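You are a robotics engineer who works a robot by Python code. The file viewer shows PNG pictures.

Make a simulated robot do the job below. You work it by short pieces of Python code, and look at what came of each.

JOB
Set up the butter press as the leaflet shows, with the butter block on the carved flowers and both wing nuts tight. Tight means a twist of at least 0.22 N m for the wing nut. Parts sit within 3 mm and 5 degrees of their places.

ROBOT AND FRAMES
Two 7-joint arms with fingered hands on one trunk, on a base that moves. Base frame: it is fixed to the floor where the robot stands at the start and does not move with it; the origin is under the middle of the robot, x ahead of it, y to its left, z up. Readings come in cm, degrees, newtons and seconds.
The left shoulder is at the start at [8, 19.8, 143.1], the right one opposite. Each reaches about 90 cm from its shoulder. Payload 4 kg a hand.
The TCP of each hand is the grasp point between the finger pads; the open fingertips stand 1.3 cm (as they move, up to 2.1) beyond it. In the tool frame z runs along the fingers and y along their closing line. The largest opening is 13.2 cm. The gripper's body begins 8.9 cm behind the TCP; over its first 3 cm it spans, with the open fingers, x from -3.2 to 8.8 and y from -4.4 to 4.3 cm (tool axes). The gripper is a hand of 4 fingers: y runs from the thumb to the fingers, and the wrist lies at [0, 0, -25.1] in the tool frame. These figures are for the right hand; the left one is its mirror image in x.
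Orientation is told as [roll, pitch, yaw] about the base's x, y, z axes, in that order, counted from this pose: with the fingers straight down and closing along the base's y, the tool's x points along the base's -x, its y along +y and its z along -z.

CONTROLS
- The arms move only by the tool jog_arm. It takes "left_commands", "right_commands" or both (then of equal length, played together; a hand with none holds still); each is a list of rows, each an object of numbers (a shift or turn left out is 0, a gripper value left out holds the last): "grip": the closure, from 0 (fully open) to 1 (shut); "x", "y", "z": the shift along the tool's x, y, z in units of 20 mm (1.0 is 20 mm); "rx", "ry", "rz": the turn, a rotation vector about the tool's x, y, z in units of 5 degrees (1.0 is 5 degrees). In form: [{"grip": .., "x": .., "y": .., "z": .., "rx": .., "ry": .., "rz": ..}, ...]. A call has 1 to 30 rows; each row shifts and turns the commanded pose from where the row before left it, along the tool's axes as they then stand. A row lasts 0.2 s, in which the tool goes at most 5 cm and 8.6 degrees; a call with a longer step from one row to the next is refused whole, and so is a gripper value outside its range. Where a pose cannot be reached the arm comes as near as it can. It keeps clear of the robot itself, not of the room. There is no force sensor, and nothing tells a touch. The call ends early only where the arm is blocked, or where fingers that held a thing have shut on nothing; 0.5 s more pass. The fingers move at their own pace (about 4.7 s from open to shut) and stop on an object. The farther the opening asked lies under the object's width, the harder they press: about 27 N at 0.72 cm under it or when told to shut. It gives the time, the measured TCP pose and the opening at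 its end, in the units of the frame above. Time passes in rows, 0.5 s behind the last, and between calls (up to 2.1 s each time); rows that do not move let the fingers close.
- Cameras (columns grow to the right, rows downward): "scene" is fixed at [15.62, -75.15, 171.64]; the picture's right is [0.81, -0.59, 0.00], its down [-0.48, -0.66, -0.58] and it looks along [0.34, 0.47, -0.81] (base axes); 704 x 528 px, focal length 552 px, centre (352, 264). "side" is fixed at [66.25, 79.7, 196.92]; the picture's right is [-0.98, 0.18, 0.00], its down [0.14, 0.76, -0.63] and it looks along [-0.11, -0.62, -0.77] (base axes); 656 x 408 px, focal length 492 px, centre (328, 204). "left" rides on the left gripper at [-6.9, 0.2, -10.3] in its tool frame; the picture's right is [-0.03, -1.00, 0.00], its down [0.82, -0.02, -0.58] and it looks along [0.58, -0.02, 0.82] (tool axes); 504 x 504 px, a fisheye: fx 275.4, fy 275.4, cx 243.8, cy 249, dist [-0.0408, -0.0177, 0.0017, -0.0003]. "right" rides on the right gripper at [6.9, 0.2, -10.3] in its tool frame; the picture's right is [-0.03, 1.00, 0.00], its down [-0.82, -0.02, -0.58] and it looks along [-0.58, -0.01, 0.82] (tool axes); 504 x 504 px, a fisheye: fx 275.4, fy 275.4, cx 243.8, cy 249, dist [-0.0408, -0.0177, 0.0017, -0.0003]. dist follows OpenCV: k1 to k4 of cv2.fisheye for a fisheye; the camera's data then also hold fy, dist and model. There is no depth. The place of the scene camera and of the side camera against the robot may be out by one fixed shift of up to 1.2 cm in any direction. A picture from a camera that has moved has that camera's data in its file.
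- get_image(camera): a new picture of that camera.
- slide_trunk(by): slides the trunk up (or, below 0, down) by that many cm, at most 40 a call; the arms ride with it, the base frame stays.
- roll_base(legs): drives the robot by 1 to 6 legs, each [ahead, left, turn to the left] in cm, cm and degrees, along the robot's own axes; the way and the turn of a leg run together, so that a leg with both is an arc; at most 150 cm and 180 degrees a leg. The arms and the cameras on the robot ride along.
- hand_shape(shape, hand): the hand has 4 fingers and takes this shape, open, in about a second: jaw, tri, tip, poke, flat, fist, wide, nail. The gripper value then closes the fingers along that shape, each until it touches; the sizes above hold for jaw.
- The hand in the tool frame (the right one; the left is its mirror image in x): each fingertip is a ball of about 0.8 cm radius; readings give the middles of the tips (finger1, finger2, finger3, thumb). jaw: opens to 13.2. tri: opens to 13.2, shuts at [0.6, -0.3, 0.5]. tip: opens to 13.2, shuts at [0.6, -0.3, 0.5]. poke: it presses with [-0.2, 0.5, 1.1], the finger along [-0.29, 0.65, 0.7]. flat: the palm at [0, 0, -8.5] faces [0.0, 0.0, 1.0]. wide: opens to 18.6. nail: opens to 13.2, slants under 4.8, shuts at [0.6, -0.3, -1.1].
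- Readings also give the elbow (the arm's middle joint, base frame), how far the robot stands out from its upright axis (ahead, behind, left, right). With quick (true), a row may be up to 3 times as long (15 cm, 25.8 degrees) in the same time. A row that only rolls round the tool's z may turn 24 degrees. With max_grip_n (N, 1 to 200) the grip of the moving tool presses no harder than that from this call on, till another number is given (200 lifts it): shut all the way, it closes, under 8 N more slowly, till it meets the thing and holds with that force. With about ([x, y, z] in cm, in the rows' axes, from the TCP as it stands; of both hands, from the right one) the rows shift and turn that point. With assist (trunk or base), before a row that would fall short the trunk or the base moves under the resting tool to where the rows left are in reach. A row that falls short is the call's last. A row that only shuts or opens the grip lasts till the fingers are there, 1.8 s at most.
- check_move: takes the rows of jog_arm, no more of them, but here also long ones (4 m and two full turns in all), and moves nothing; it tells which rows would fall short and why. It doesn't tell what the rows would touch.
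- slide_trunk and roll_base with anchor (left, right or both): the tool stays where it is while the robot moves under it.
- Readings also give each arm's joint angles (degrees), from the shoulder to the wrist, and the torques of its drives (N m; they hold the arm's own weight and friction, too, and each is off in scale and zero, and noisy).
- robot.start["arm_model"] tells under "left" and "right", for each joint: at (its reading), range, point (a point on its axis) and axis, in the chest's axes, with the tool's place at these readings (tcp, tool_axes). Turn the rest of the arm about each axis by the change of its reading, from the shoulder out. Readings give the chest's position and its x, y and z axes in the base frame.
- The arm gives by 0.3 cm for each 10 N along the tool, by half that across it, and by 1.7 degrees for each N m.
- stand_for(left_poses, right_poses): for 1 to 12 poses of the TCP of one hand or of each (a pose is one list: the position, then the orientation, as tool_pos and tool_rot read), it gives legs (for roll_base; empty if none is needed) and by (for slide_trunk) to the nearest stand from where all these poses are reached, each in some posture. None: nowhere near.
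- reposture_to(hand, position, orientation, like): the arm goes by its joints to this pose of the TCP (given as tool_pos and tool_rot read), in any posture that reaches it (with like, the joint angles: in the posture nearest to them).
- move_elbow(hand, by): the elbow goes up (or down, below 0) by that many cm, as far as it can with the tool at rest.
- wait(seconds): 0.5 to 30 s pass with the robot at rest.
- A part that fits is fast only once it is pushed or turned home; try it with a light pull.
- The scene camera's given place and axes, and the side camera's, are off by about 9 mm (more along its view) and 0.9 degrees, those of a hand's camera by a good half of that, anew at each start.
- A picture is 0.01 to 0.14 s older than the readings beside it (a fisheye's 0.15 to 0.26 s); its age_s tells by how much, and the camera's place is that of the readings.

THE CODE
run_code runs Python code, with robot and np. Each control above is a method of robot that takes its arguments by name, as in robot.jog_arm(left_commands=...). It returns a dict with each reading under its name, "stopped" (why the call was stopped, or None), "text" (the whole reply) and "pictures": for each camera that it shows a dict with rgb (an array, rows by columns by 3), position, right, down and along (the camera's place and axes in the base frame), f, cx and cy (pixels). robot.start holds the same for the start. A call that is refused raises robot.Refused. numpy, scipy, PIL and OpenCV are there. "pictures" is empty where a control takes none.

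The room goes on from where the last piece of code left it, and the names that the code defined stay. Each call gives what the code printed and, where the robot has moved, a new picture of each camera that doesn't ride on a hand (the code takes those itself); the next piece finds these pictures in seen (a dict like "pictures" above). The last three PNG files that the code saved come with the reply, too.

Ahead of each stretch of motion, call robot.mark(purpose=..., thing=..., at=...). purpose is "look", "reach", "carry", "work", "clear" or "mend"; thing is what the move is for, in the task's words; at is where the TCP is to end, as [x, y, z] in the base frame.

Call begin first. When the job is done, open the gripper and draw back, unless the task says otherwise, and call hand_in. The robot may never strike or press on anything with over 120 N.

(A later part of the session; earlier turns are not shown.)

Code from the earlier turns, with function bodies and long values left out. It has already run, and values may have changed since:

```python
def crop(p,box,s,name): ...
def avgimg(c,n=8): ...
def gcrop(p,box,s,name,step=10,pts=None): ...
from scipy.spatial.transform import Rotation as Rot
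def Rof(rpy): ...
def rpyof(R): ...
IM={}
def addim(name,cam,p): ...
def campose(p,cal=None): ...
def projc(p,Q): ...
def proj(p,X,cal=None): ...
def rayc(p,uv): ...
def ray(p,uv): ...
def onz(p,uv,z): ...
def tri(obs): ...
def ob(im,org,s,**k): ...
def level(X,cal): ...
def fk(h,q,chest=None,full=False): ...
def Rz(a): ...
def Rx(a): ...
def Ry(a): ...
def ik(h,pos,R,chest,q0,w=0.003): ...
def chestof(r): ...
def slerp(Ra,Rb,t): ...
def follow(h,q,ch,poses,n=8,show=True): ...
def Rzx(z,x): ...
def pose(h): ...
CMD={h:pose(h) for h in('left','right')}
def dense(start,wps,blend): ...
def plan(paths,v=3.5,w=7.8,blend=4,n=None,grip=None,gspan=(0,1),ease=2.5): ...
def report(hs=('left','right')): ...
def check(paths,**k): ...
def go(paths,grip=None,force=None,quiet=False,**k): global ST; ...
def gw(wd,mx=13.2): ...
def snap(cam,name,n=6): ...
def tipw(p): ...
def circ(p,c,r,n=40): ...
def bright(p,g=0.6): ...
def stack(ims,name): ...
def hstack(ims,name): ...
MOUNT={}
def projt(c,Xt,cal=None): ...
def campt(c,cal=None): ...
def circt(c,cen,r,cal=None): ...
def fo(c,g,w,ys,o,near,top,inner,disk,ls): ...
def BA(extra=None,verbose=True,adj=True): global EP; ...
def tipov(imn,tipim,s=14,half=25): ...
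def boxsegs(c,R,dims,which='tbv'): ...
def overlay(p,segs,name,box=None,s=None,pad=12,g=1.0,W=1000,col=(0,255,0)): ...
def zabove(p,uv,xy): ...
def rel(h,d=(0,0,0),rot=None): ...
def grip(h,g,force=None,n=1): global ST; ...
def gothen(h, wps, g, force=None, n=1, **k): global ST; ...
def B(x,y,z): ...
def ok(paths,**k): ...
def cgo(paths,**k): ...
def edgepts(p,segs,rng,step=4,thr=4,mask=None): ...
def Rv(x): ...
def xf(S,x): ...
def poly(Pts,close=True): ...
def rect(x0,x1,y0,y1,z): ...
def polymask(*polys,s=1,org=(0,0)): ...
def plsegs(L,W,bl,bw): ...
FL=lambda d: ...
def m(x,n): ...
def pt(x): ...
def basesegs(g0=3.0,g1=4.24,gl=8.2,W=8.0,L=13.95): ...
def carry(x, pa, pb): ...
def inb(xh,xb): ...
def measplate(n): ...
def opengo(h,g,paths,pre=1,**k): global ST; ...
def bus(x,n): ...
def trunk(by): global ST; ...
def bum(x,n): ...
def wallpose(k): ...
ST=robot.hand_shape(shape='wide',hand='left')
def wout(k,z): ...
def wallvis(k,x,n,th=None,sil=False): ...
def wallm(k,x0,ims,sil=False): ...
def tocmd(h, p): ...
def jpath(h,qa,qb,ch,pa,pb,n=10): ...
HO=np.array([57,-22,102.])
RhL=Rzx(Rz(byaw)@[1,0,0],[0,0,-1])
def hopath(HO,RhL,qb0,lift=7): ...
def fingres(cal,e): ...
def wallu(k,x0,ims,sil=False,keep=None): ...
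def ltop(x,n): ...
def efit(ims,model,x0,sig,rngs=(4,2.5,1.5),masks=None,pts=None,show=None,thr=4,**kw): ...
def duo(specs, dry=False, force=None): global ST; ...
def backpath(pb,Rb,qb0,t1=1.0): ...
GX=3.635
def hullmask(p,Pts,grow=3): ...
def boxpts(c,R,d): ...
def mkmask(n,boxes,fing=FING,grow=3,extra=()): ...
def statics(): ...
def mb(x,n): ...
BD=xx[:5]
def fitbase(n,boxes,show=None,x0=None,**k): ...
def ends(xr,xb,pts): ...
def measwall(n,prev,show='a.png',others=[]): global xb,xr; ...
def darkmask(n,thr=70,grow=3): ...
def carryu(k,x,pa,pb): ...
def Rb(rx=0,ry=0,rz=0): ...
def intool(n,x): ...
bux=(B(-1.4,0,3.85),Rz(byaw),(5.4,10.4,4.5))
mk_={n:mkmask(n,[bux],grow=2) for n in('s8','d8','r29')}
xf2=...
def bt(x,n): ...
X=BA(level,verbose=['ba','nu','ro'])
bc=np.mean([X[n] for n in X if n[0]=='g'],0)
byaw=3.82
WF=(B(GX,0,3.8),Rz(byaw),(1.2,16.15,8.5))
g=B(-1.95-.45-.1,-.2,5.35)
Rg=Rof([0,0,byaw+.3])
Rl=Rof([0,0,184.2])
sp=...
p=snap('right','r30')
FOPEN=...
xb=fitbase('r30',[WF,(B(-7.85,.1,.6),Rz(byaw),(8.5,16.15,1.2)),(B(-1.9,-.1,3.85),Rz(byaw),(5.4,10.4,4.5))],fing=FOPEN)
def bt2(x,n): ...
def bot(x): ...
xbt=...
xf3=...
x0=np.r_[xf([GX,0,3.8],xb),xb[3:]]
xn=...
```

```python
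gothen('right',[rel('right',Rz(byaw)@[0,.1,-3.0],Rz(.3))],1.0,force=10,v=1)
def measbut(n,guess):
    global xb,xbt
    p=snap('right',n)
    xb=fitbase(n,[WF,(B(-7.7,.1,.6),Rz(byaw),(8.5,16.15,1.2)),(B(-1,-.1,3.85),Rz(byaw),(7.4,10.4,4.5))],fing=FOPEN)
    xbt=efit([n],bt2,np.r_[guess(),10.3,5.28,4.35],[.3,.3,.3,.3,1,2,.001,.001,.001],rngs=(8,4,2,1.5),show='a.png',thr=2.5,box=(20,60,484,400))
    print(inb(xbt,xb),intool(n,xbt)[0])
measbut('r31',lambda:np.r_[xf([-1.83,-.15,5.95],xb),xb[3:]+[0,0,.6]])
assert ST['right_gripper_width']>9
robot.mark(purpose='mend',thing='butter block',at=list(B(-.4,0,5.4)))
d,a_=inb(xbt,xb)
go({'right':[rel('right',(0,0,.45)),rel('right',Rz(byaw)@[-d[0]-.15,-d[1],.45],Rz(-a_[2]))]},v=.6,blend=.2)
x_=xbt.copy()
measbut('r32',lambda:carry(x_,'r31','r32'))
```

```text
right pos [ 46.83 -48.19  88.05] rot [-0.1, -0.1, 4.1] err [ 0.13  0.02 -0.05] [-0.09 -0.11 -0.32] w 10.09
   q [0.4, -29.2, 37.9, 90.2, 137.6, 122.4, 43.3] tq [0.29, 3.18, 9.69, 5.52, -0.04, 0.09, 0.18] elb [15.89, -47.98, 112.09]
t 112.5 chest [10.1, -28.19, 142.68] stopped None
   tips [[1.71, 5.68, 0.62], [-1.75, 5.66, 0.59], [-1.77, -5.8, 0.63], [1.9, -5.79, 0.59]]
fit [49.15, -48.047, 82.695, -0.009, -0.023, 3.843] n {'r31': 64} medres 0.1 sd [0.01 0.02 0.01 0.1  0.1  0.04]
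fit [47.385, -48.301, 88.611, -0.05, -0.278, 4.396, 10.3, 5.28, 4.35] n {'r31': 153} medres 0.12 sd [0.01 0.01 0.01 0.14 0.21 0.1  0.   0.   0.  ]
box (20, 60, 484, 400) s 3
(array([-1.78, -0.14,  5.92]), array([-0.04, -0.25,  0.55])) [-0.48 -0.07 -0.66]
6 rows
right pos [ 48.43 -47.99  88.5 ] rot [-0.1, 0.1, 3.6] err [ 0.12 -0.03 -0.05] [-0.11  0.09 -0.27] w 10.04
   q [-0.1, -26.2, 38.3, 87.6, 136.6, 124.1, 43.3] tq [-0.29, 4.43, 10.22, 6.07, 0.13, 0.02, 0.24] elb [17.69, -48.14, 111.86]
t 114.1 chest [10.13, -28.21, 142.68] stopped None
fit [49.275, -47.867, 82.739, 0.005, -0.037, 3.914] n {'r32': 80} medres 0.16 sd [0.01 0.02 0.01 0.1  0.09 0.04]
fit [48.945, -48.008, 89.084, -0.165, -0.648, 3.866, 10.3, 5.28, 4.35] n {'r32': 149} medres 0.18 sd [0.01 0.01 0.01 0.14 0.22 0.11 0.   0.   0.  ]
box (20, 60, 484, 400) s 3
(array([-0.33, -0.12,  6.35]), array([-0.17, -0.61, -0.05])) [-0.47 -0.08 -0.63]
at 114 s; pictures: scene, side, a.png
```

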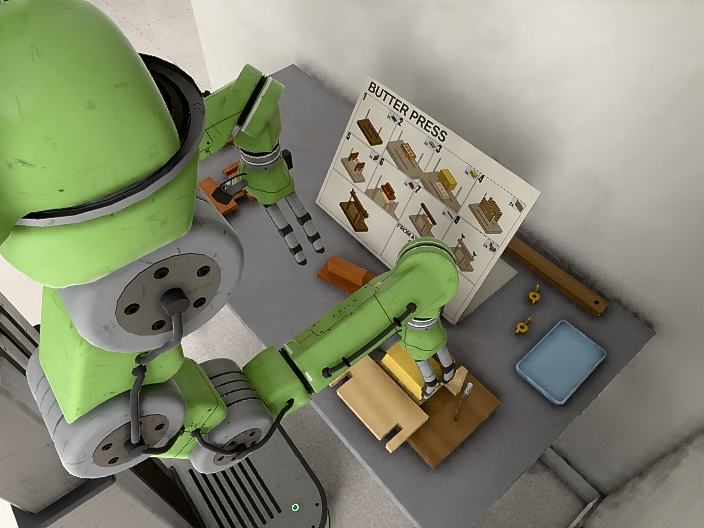

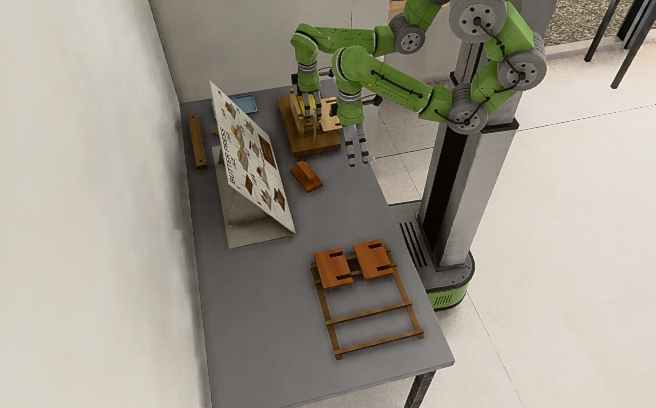

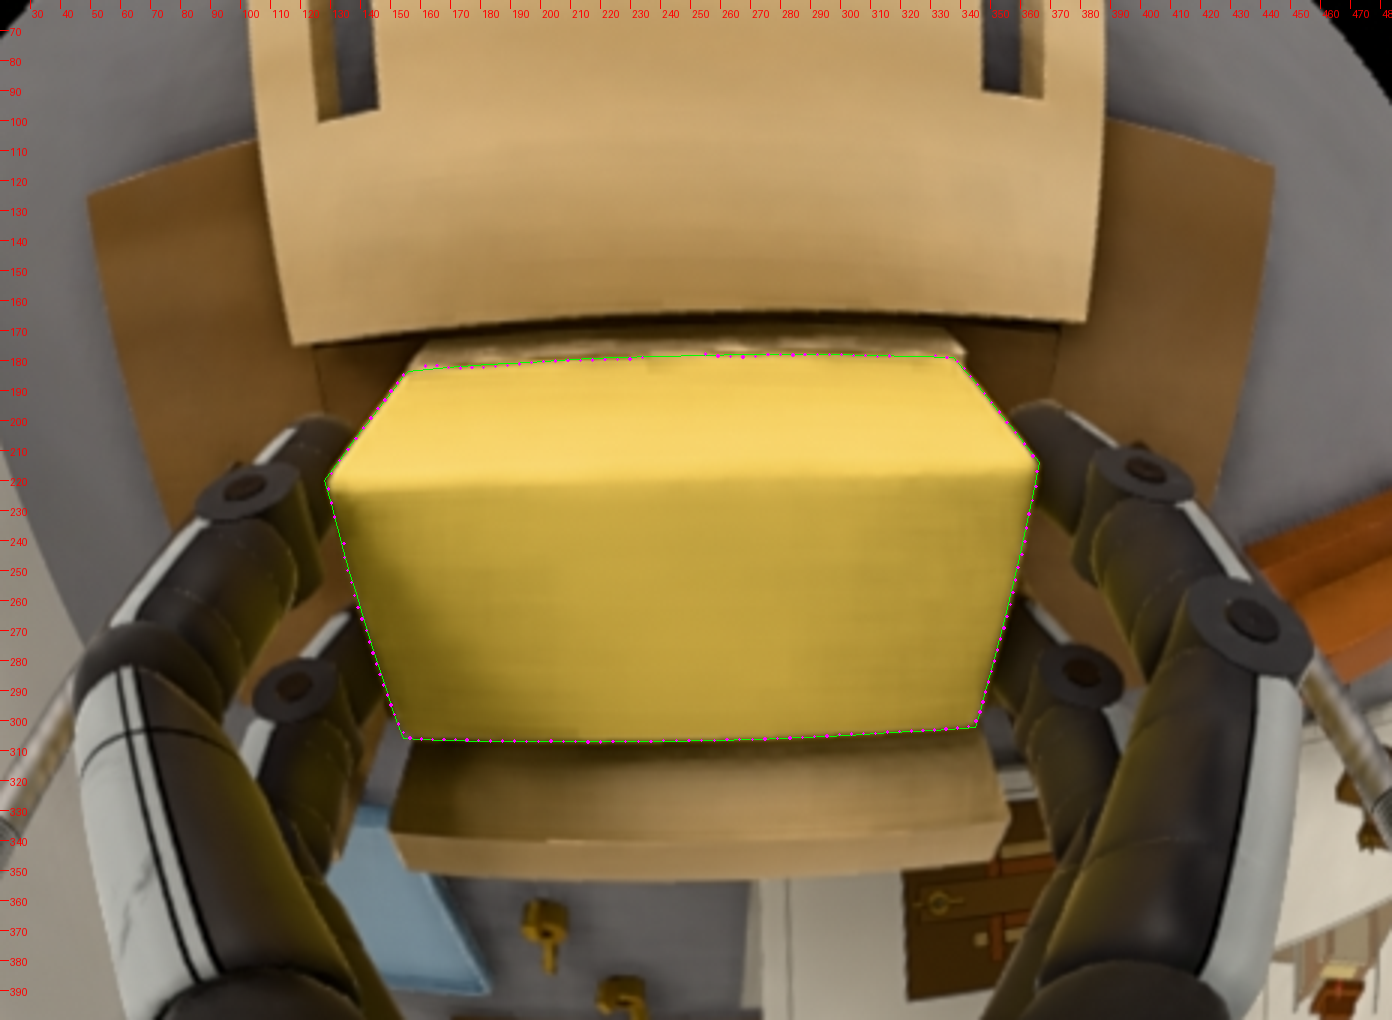

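```python
go({'right':[rel('right',Rz(byaw)@[.29,.12,-.1]),rel('right',Rz(byaw)@[.29,.12,-.45])]},v=.3,blend=.1)
x_=xbt.copy()
measbut('r33',lambda:carry(x_,'r32','r33'))
```

```text
5 rows
right pos [ 48.71 -47.92  88.06] rot [0.0, 0.1, 3.6] err [ 0.12 -0.1  -0.04] [-0.01  0.1  -0.27] w 10.04
   q [-0.4, -25.2, 37.5, 86.9, 137.2, 123.1, 44.1] tq [-0.27, 5.15, 10.04, 6.2, 0.06, 0.01, 0.21] elb [18.34, -48.09, 111.91]
t 115.4 chest [10.13, -28.21, 142.68] stopped None
fit [49.299, -47.913, 82.559, 0.002, -0.025, 3.941] n {'r33': 82} medres 0.12 sd [0.01 0.02 0.01 0.1  0.09 0.04]
fit [49.309, -47.901, 88.567, -0.146, -0.431, 3.943, 10.3, 5.28, 4.35] n {'r33': 155} medres 0.15 sd [0.01 0.01 0.01 0.14 0.22 0.09 0.   0.   0.  ]
box (20, 60, 484, 400) s 3
(array([0.01, 0.01, 6.01]), array([-0.15, -0.41,  0.  ])) [-0.46 -0.08 -0.63]
at 115 s; pictures: scene, side, a.png
```

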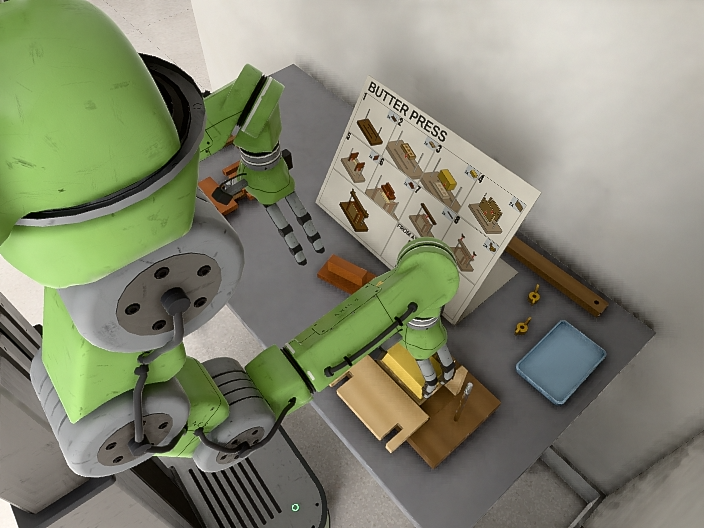

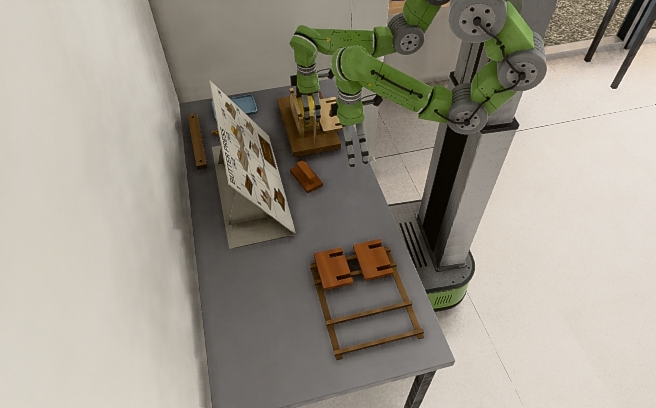

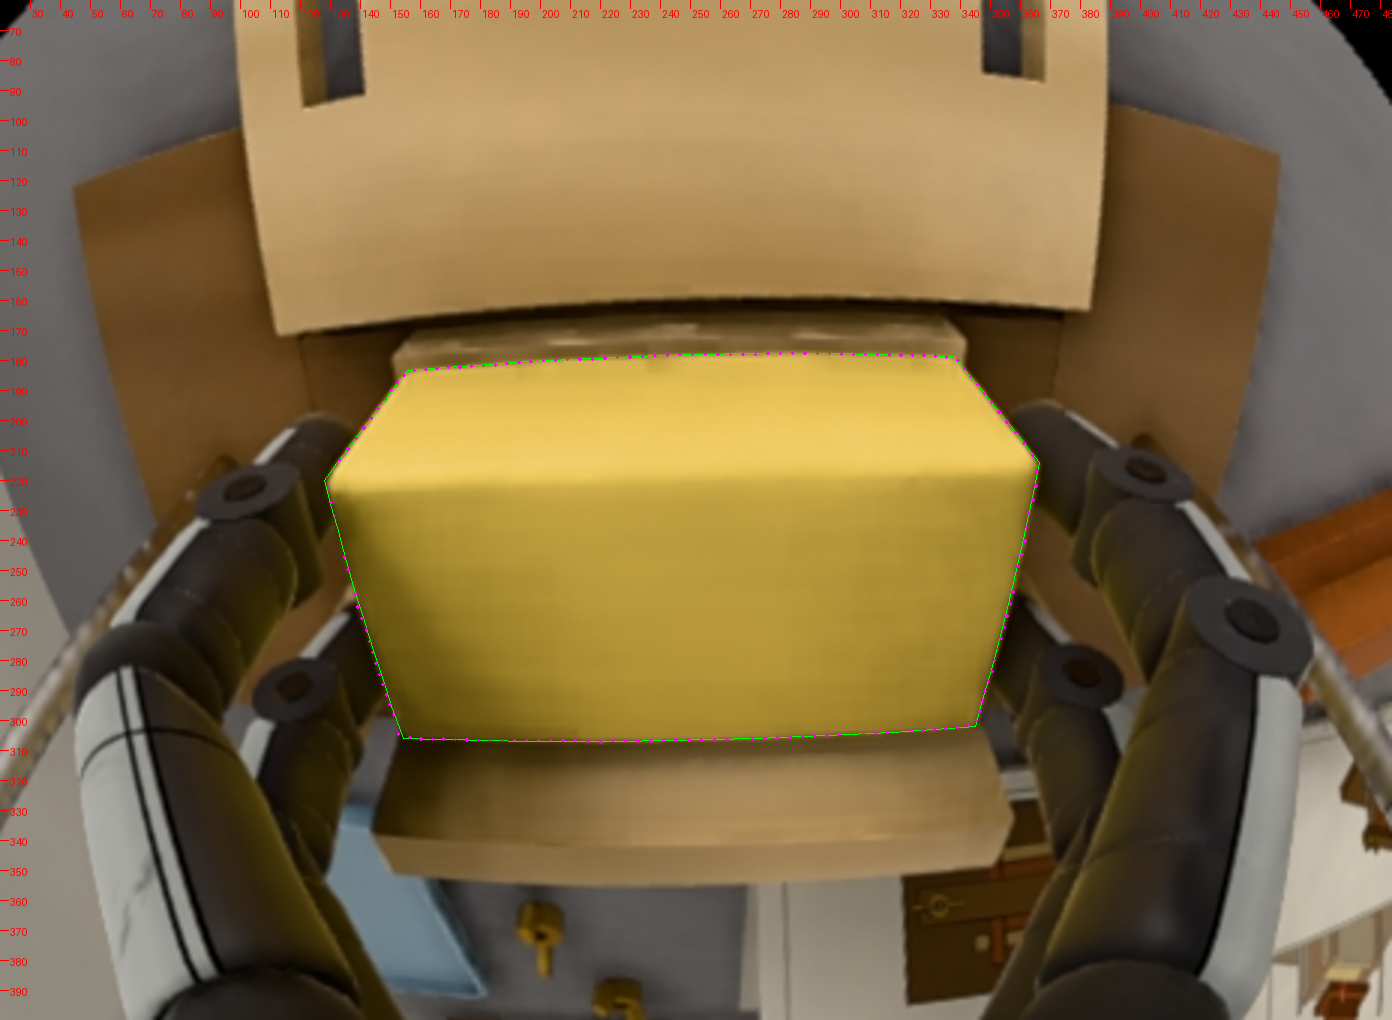

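```python
gothen('right',[rel('right',(0,0,-.1))],gw(12.2))
Rl=Rof([0,0,180+byaw+.45])
gl=B(-7.1,0,3.2)
robot.mark(purpose='mend',thing='fallen long wall',at=list(gl))
sp={'right':([(B(-1.2,0,19),CMD['right'][1]),([59,-68,106],Rof([0,0,byaw+90]))],0,dict(v=3,blend=3,grip={'right':gw(3.0)},gspan=(.3,1))),
    'left':([(B(-7.5,0,15),Rl),(gl,Rl)],9,dict(v=3,blend=4))}
tr=duo(sp,dry=True)
for a_,b_ in zip(tr['right'],tr['left']): print(a_[0],b_[0],np.linalg.norm(a_[0]-b_[0]).round())
```

```text
right pos [ 48.73 -47.87  87.95] rot [-0.1, 0.0, 3.6] err [ 0.14 -0.05 -0.05] [-0.1  -0.01 -0.27] w 12.3
   q [-0.2, -25.2, 37.3, 86.8, 137.4, 122.8, 44.1] tq [0.26, 4.06, 9.66, 5.37, -0.02, 0.11, 0.19] elb [18.34, -48.09, 111.91]
t 117.0 chest [10.12, -28.2, 142.68] stopped None
   tips [[1.82, 6.9, 0.61], [-1.81, 6.83, 0.61], [-1.81, -6.85, 0.46], [1.94, -6.94, 0.59]]
{'right': 19, 'left': 26}
[ 48.57 -47.83  88.57] [ 42. -18. 100.] 33.0
[ 48.49 -47.86  90.27] [ 42. -18. 100.] 32.0
[ 48.37 -47.9   93.1 ] [ 42. -18. 100.] 31.0
[ 48.24 -47.94  95.94] [ 42. -18. 100.] 31.0
[ 48.12 -47.98  98.77] [ 42. -18. 100.] 31.0
[ 48.36 -48.66 101.45] [ 42. -18. 100.] 31.0
[ 49.25 -50.3  102.23] [ 42. -18. 100.] 33.0
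[ 50.15 -51.94 102.58] [ 42. -18. 100.] 35.0
[ 51.05 -53.58 102.93] [ 42. -18. 100.] 37.0
[ 51.96 -55.22 103.28] [ 41.99 -18.56  99.96] 38.0
[ 52.86 -56.86 103.63] [ 41.98 -20.24  99.83] 38.0
[ 53.76 -58.5  103.98] [ 41.95 -23.03  99.63] 38.0
[ 54.66 -60.13 104.33] [ 41.92 -25.83  99.42] 37.0
[ 55.57 -61.77 104.68] [ 41.9  -28.63  99.21] 36.0
[ 56.47 -63.41 105.02] [ 41.87 -31.42  99.01] 36.0
[ 57.37 -65.05 105.37] [ 41.84 -34.22  98.8 ] 35.0
[ 58.28 -66.69 105.72] [ 41.81 -37.02  98.59] 35.0
[ 58.82 -67.67 105.93] [ 41.79 -39.81  98.39] 34.0
[ 59. -68. 106.] [ 41.76 -42.61  98.18] 32.0
[ 59. -68. 106.] [ 41.73 -45.4   97.9 ] 30.0
[ 59. -68. 106.] [ 41.75 -47.72  96.46] 28.0
[ 59. -68. 106.] [ 41.84 -48.43  93.8 ] 29.0
[ 59. -68. 106.] [ 41.93 -48.42  90.99] 30.0
[ 59. -68. 106.] [ 42.03 -48.42  88.19] 31.0
[ 59. -68. 106.] [ 42.08 -48.41  86.51] 32.0
[ 59. -68. 106.] [ 42.1  -48.41  85.95] 33.0
at 117 s; pictures: scene, side
```

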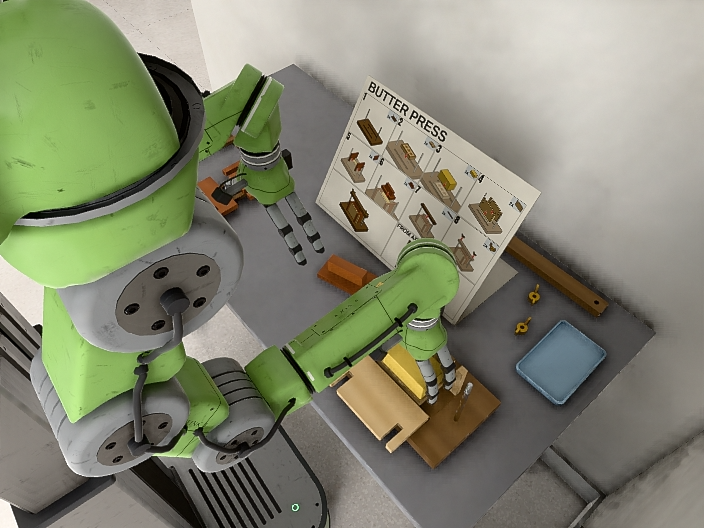

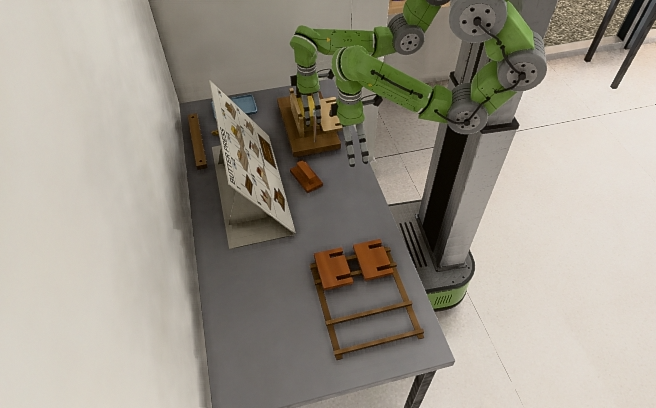

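```python
sp={'right':([(B(-1.2,0,19),CMD['right'][1]),([55,-74,106],Rof([0,0,45]))],0,dict(v=3,blend=3,grip={'right':gw(3.0)},gspan=(.3,1))),
    'left':([(B(-7.9,0,11),Rl),(gl,Rl)],9,dict(v=3,blend=4))}
duo(sp)
p=snap('left','l17')
x0=np.r_[B(-7.65,0,.6),0,0,byaw+.45]
xw=efit(['l17'],wallm('L',x0,['l17']),x0,[.3,.3,.3,.3,.5,1],rngs=(8,4,2,1.5),show='a.png',box=(0,30,504,430))
print(intool('l17',xw))
```

```text
{'right': 16, 'left': 24}
right pos [ 55.15 -73.9  105.92] rot [0.3, 0.0, 44.8] err [ 0.15  0.1  -0.08] [ 0.21  0.21 -0.2 ] w 2.97
   q [35.1, -6.3, 75.7, 40.8, 124.0, 142.6, -45.7] tq [0.05, 10.74, 12.94, 5.33, 0.03, 0.03, 0.18] elb [30.45, -56.73, 124.0]
left pos [ 42.32 -48.39  85.65] rot [-0.2, 0.3, -175.6] err [ 0.22  0.02 -0.3 ] [ 0.22 -0.28  0.13] w 18.5
   q [-58.8, 15.4, 14.0, 61.3, 144.1, 110.2, 117.5] tq [0.25, 12.38, 11.23, 7.15, -0.1, 0.17, -0.12] elb [26.23, -22.1, 114.14]
t 122.9 chest [10.19, -28.6, 143.36] stopped None
fit [41.486, -48.522, 83.307, 0.178, 0.481, 4.439] n {'l17': 363} medres 0.19 sd [0.   0.01 0.   0.07 0.07 0.04]
box (0, 30, 504, 430) s 3
(array([-0.95, -0.01,  2.38]), array([[ 1.  , -0.  ,  0.01],
       [-0.  , -1.  ,  0.  ],
       [ 0.01, -0.  , -1.  ]]))
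at 123 s; pictures: scene, side, a.png
```

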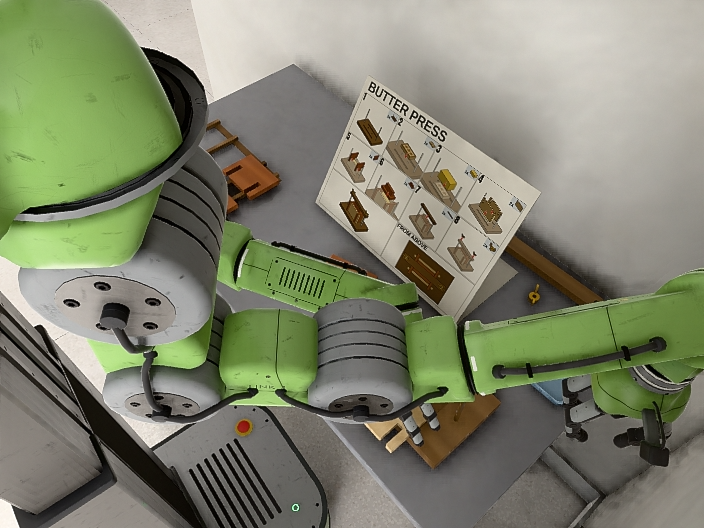

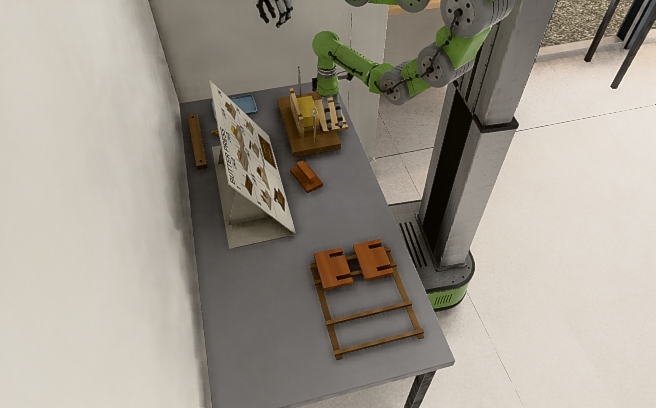

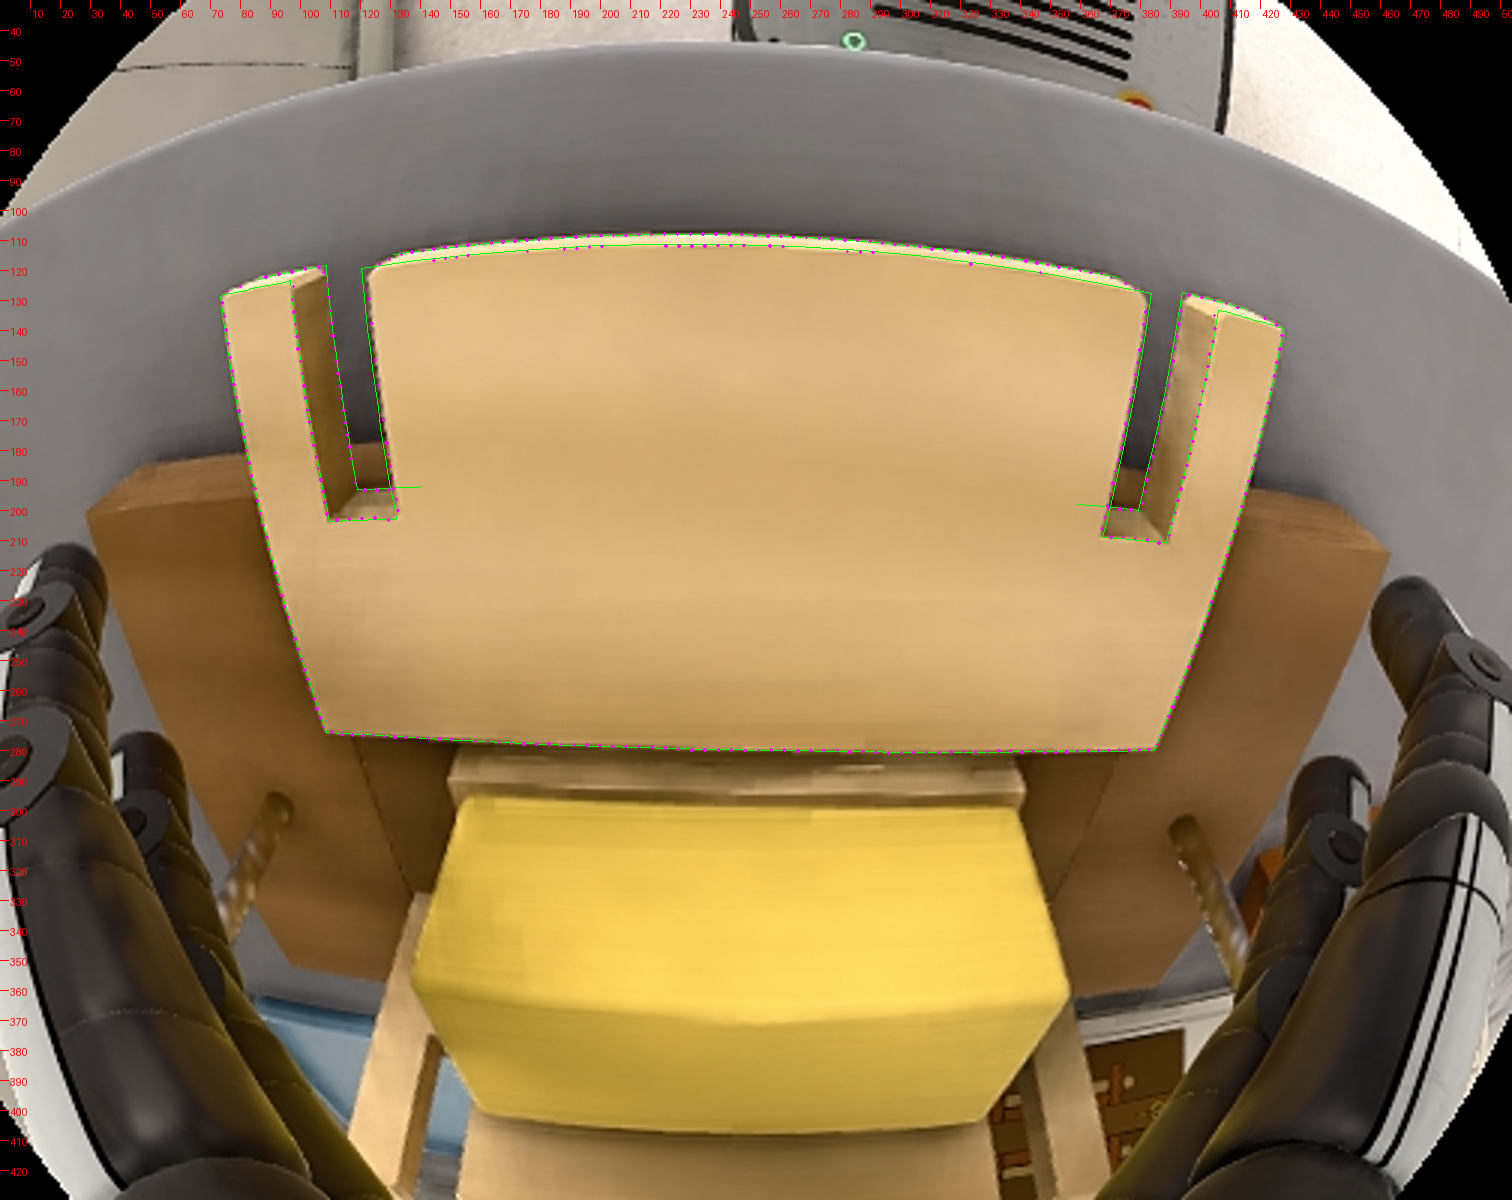

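```python
gothen('left',[(CMD['left'][0]+CMD['left'][1]@[-.35,0,2.62],CMD['left'][1])],1.0,force=15,v=1)
p=snap('left','l18')
xw=efit(['l18'],wallm('L',xw,['l18']),xw,[.3,.3,.3,1,1,1],rngs=(8,4,2,1.5),show='a.png',box=(0,30,504,430))
print(intool('l18',xw))
```

```text
left pos [ 42.05 -48.59  83.37] rot [-0.2, 0.1, -175.6] err [ 0.3  -0.15  0.04] [ 0.21 -0.08  0.13] w 16.09
   q [-59.3, 17.8, 10.5, 57.7, 147.2, 104.0, 121.0] tq [0.49, 11.4, 10.08, 5.8, -0.08, 0.11, -0.13] elb [26.29, -22.64, 114.25]
t 126.5 chest [10.16, -28.58, 143.37] stopped None
   tips [[-1.75, 8.64, -0.32], [1.82, 8.69, -0.24], [1.82, -8.72, -0.25], [-1.95, -8.67, -0.27]]
fit [41.551, -48.604, 83.361, 0.176, 0.32, 4.353] n {'l18': 433} medres 0.26 sd [0.   0.01 0.   0.06 0.04 0.03]
box (0, 30, 504, 430) s 3
(array([-0.53,  0.01, -0.  ]), array([[ 1.  , -0.  ,  0.01],
       [-0.  , -1.  ,  0.  ],
       [ 0.01, -0.  , -1.  ]]))
at 127 s; pictures: scene, side, a.png
```

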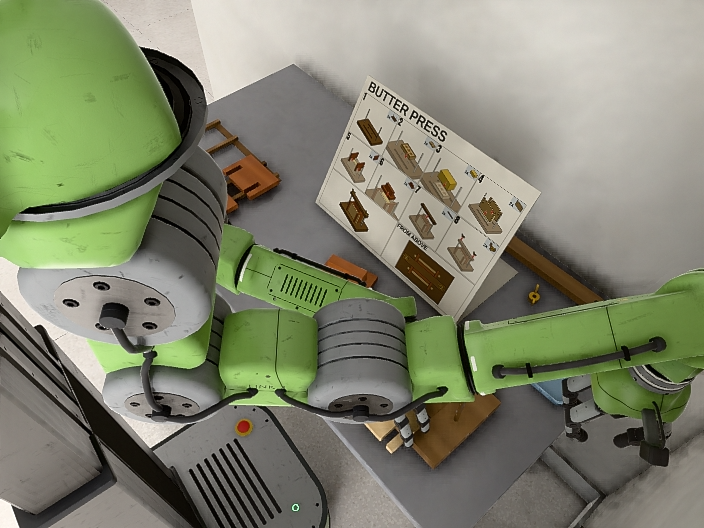

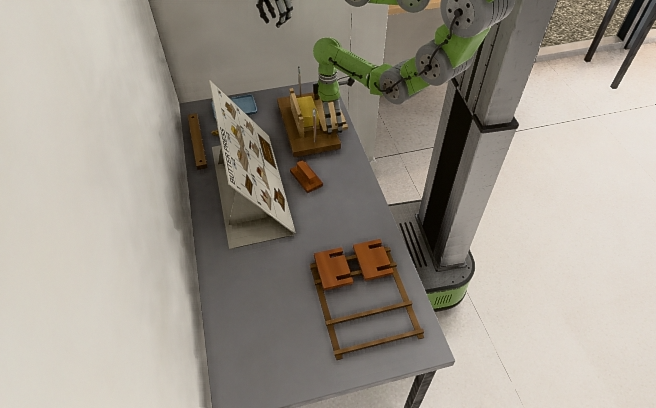

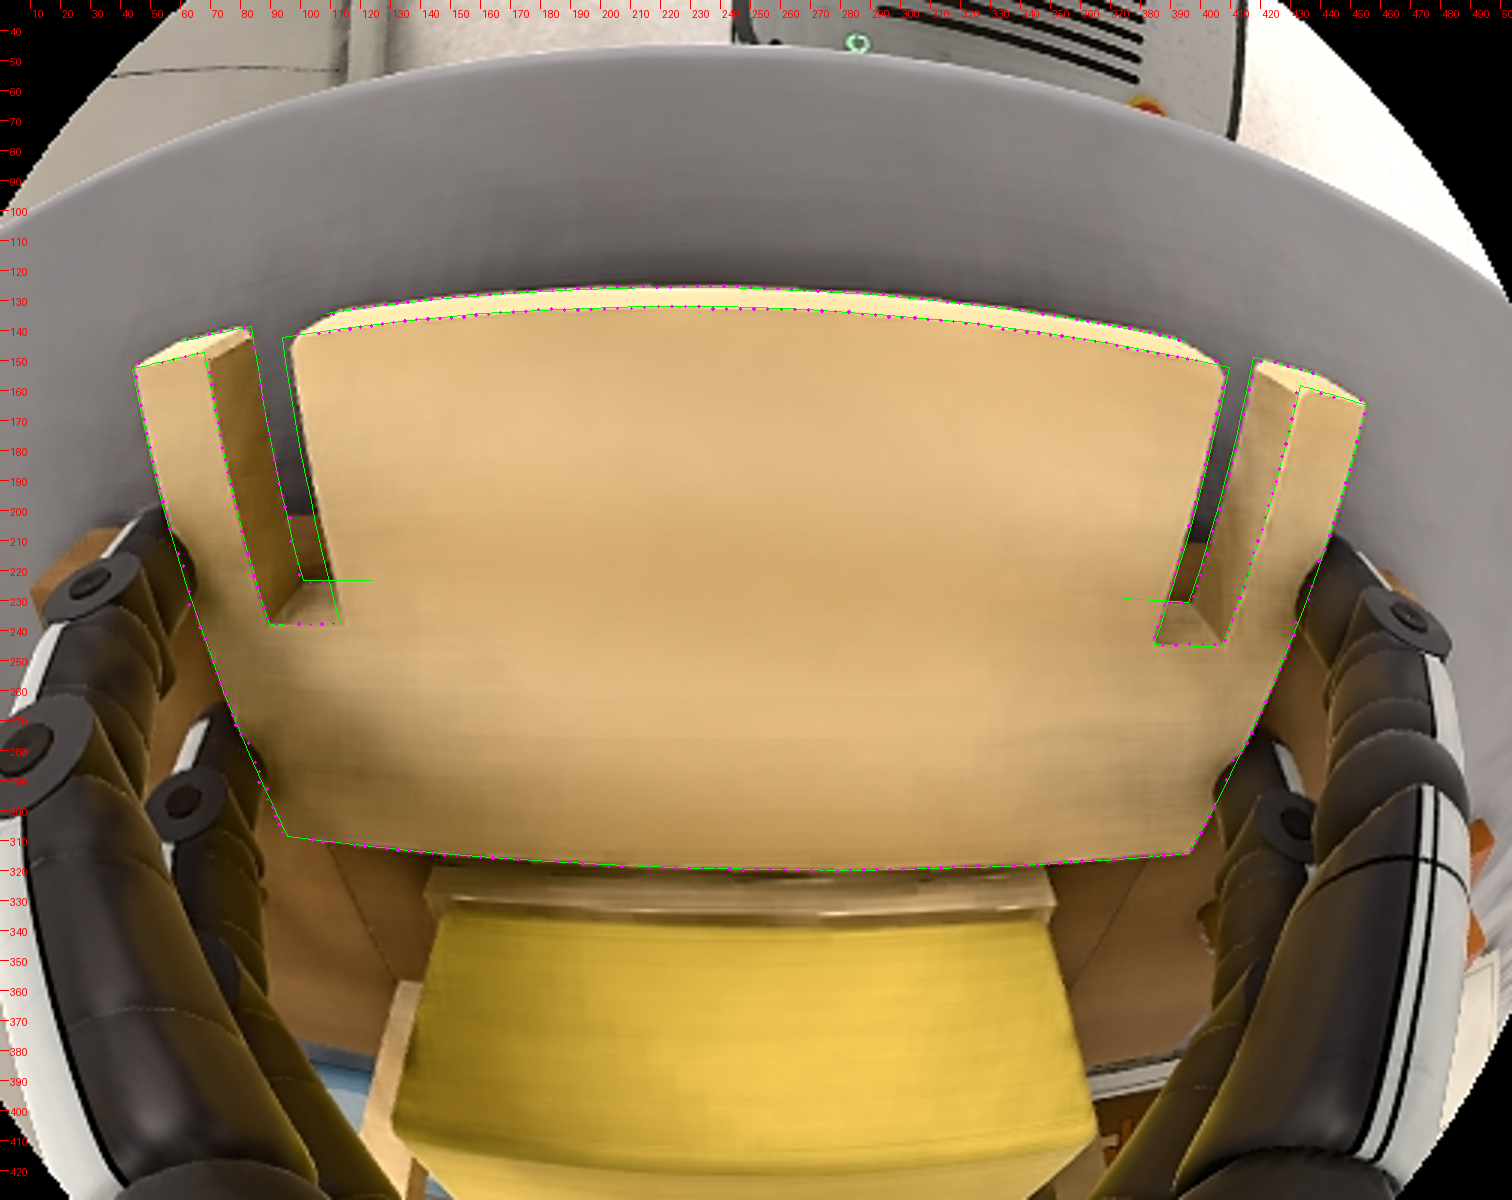

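```python
def segd(P_,a,b):
    t=np.clip((P_-a)@(b-a)/((b-a)@(b-a)),0,1); return np.linalg.norm(P_-(a+np.outer(t,b-a)),axis=1)
LEAF=np.array([X['leafL']*(1-u)*(1-v)+X['leafR']*u*(1-v)+X['leafTL']*(1-u)*v+X['leafTR']*u*v for u in np.linspace(0,1,45) for v in np.linspace(0,1,32)])
def boxd(P_,c,R,d): return np.linalg.norm(np.maximum(np.abs((P_-c)@R)-np.array(d)/2,0),axis=1)
def handpts(h,half,load=None):
    s=1 if h=='right' else -1
    Pt=[(x,y*half,z) for x in(-2.8,2.8) for y in(-1,1) for z in(1.3,-3)]+[(x,y,z) for x in(-3.5,3.5) for y in(-4.6,4.6) for z in(-8,-13)]+[(s*9.2,y,z) for y in(-1.8,1.8) for z in(-8.5,-13)]+[(-s*5.5,0,-12),(-s*5.5,0,-19)]
    Pt=np.array(Pt,float)
    if load is not None: Pt=np.vstack([Pt,load])
    return Pt
def clearance(h,tr,half,load=None,obst={}):
    P_=np.vstack([p+handpts(h,half,load)@R.T for p,R in tr])
    o={'rodL':segd(P_,B(0,11,0),B(0,11,13.7)).min()-.4,'rodR':segd(P_,B(0,-11,0),B(0,-11,13.7)).min()-.4,'leaf':np.linalg.norm(P_[:,None]-LEAF[None],axis=2).min(),'zmin':P_[:,2].min()}
    for k,b in obst.items(): o[k]=boxd(P_,*b).min()
    print({k:round(float(v),1) for k,v in o.items()})
ch=chestof(ST); q=np.array(ST['left_joint angles'])
pa=np.array([43,-22,94.]); Ra=Rof([0,0,150])
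qa,e=ik('left',pa,Ra,ch,q); qb,e2=ik('left',HO,RhL,ch,[-48,-28,15,93,65,61,-3]); print(qa,qb)
jp=jpath('left',qa,qb,ch,pa,HO); lp=[rel('left',(-.7,0,7.5)),([41,-34,92],Rof([0,0,181]))]
for t,(p_,R_) in zip(np.linspace(0,1,11),jp):
    p_=p_.copy(); p_[2]=pa[2]+(HO[2]-pa[2])*(1-(1-t)**1.5); p_[0]=pa[0]+(HO[0]-pa[0])*(1-(1-t)**2); lp.append((p_,R_)); print(p_)
lp[-1]=(HO,RhL)
rows,tr=plan({'left':lp},blend=3,v=3.5,w=8.4); print(len(rows['left']))
FOL=(np.array([53.5,-23.8,82.2]),Rz(21),(5.8,10.8,4.4))
clearance('left',tr['left'][3:],10,boxpts([-.5,0,0],np.eye(3),(8.5,16.15,1.2)),dict(fol=FOL,but=statics()[0]))
def ok2(paths,**k):
    rows,tr=plan(paths,n=30,**{a:b for a,b in k.items() if a!='n'})
    r=robot.check_move(**{h+'_commands':rows[h] for h in rows}); print(r['text'][:400]); return 'fall short' not in r['text']
ok2({'left':lp},blend=3,v=3.5,w=8.4)
```

```text
[-28.13 -36.47  52.19  89.3  131.17 132.79  39.2 ] [-47.15 -28.57  14.46  92.89  64.75  60.61  -1.95]
[ 43. -22.  94.]
[ 45.66 -18.73  95.17]
[ 48.04 -15.8   96.28]
[ 50.14 -13.46  97.31]
[ 51.96 -11.9   98.28]
[ 53.5  -11.28  99.17]
[ 54.76 -11.66  99.98]
[ 55.74 -13.04 100.69]
[ 56.44 -15.34 101.28]
[ 56.86 -18.41 101.75]
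[ 57. -22. 102.]
31
{'rodL': 3.3, 'rodR': 6.3, 'leaf': 10.5, 'zmin': 89.8, 'fol': 7.3, 'but': 2.2}
every row is in reach
left fingertips at the last pose, as now bent (base frame): [[56.3, -13.5, 103.8], [56.3, -13.3, 100.2], [57.5, -30.7, 100.1], [57.5, -30.7, 103.8]]
at 127 s; pictures: scene, side
```

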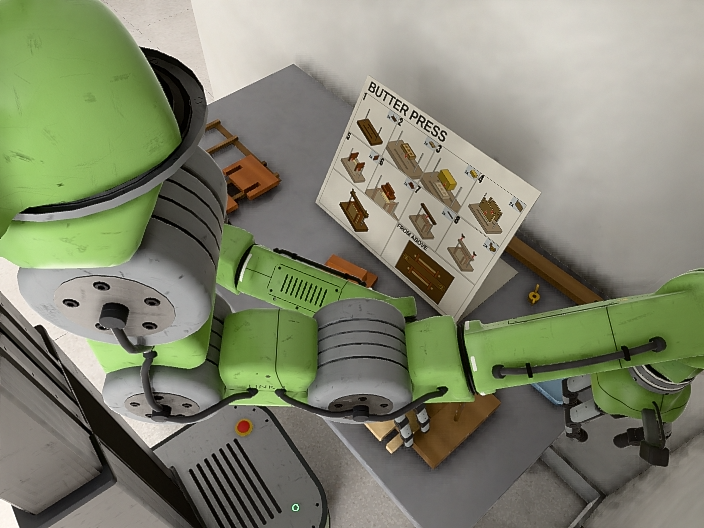

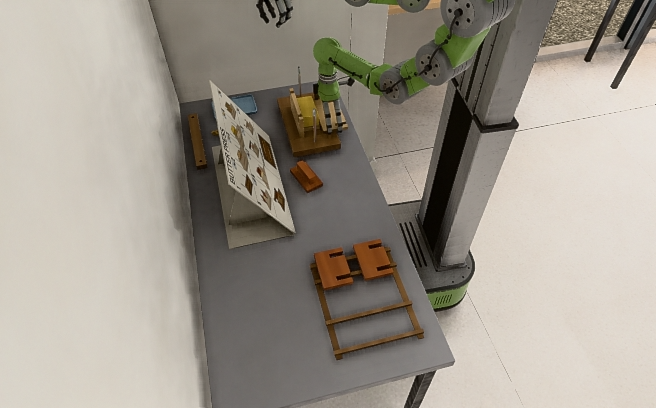

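```python
robot.mark(purpose='mend',thing='fallen long wall',at=list(HO))
sp={'left':(lp,0,dict(blend=3,v=3.9,w=8.5)),'right':([([56,-47,108],Rof([0,0,byaw+90]))],16,dict(v=3))}
duo(sp)
x18=xw.copy()
p=snap('left','l19')
x0=carryu('L',x18,'l18','l19'); print(x0)
xw=efit(['l19'],wallu('L',x0,['l19']),x0,[.3,.3,.3,1,1,1],rngs=(3,2,1.5),show='a.png',box=(0,80,504,400))
```

```text
{'left': 30, 'right': 28}
left pos [ 57.17 -21.98 101.99] rot [88.1, -89.9, -83.9] err [ 0.17  0.02 -0.01] [0.1  0.01 0.33] w 16.08
   q [-47.6, -39.3, 36.0, 78.8, 62.0, 62.1, 1.4] tq [-0.32, 2.29, 8.74, 7.8, -1.13, 0.23, -0.13] elb [12.53, -2.69, 112.97]
right pos [ 56.18 -46.99 107.99] rot [-0.2, -0.2, 93.3] err [ 0.18  0.01 -0.01] [ 0.21 -0.19 -0.52] w 2.97
   q [-1.4, -27.2, 89.0, 53.5, 114.9, 154.1, -67.2] tq [0.71, 6.91, 13.16, 5.57, 0.02, 0.04, 0.19] elb [26.74, -47.79, 123.36]
t 133.7 chest [10.24, -28.41, 142.99] stopped None
[ 57.1  -21.9  102.51   0.03  -0.51   3.99]
fit [57.126, -21.919, 102.524, -0.123, -0.231, 3.328] n {'l19': 422} medres 0.36 sd [0.   0.01 0.   0.03 0.05 0.06]
box (0, 80, 504, 400) s 3
at 134 s; pictures: scene, side, a.png
```

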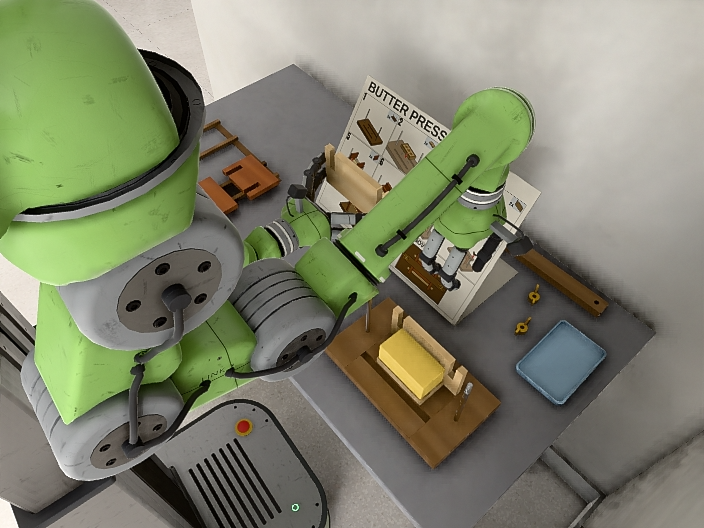

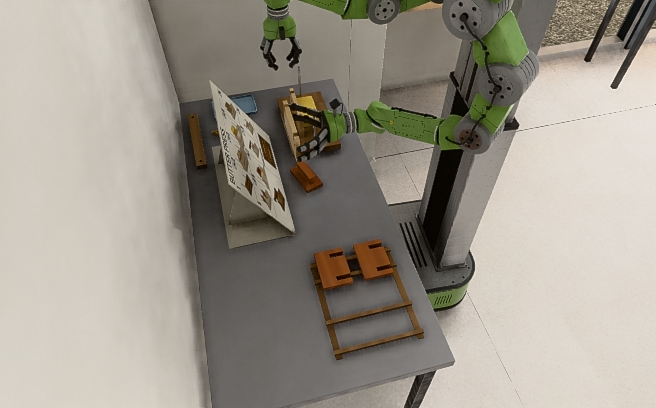

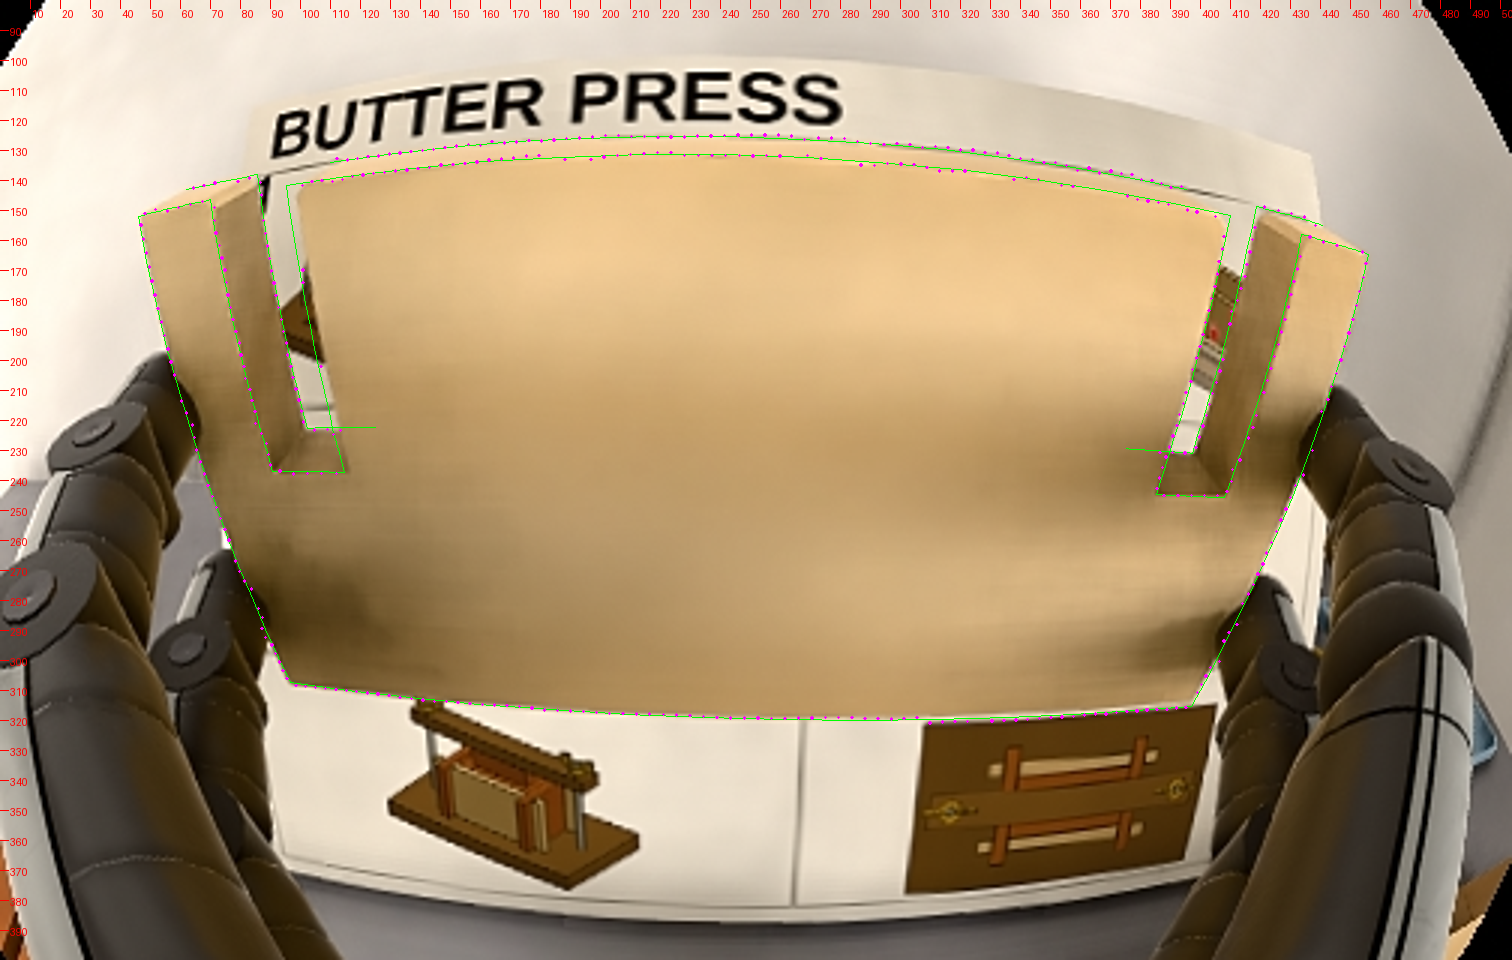

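```python
g=xw[:3]+[-.38,0,4.25-.12]; Rg=Rof([0,0,90+3.6])
robot.mark(purpose='mend',thing='fallen long wall',at=list(g))
cgo({'right':[([57.2,-38,111.5],Rg),(g+[0,0,4.5],Rg),(g,Rg)]},blend=3,v=3)
p=snap('right','r34')
xr=efit(['r34'],ltop,np.r_[xw[:6],1.214],[.3,.3,.3,.1,2,1,.001],rngs=(8,4,2,1.5),show='b.png',box=(120,40,380,380))
t_,R_=intool('r34',xr); print(t_,R_)
assert abs(t_[1])<.5 and abs(t_[2]-4.2)<.5
gothen('right',[(CMD['right'][0]+CMD['right'][1]@[0,t_[1],t_[2]-4.2],CMD['right'][1])],1.0,force=22)
p=snap('right','r35')
xr=efit(['r35'],ltop,xr,[.3,.3,.3,.1,2,1,.001],rngs=(8,4,2,1.5),show='b.png',box=(120,40,380,380)); print(intool('r35',xr))
```

```text
13 rows
right pos [ 57.02 -21.79 106.72] rot [-0.2, -0.1, 93.3] err [0.27 0.13 0.07] [ 0.11 -0.19 -0.3 ] w 2.97
   q [-33.8, -1.2, 72.5, 39.6, 123.4, 143.5, -26.1] tq [1.03, 11.46, 12.99, 5.48, 0.06, 0.09, 0.2] elb [31.82, -38.96, 124.45]
t 137.5 chest [10.27, -28.29, 143.08] stopped None
fit [57.047, -21.962, 102.623, -0.049, -0.58, 4.003, 1.214] n {'r34': 141} medres 0.17 sd [0.01 0.01 0.02 0.08 0.15 0.03 0.  ]
box (120, 40, 380, 380) s 3
[ 0.12 -0.17  4.09] [[-0.01 -1.   -0.  ]
 [-1.    0.01  0.01]
 [-0.01  0.   -1.  ]]
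right pos [ 57.03 -21.97 106.93] rot [-0.2, -0.1, 93.3] err [ 0.11 -0.06  0.16] [ 0.11 -0.19 -0.3 ] w 0.83
   q [-33.7, -0.6, 72.3, 39.2, 123.4, 143.5, -26.3] tq [-0.01, 12.46, 13.74, 5.34, 0.03, 0.14, 0.25] elb [31.97, -38.61, 124.43]
t 139.4 chest [10.27, -28.29, 143.08] stopped None
   tips [[1.8, 1.04, 0.51], [-1.83, 1.19, 0.43], [-1.81, -1.09, 0.52], [1.85, -1.0, 0.4]]
fit [57.151, -22.153, 102.665, 0.007, -0.693, 3.972, 1.214] n {'r35': 134} medres 0.21 sd [0.01 0.01 0.02 0.08 0.16 0.03 0.  ]
box (120, 40, 380, 380) s 3
(array([0.05, 0.02, 4.16]), array([[-0.01, -1.  ,  0.  ],
       [-1.  ,  0.01,  0.01],
       [-0.01, -0.  , -1.  ]]))
at 139 s; pictures: scene, side, b.png
```

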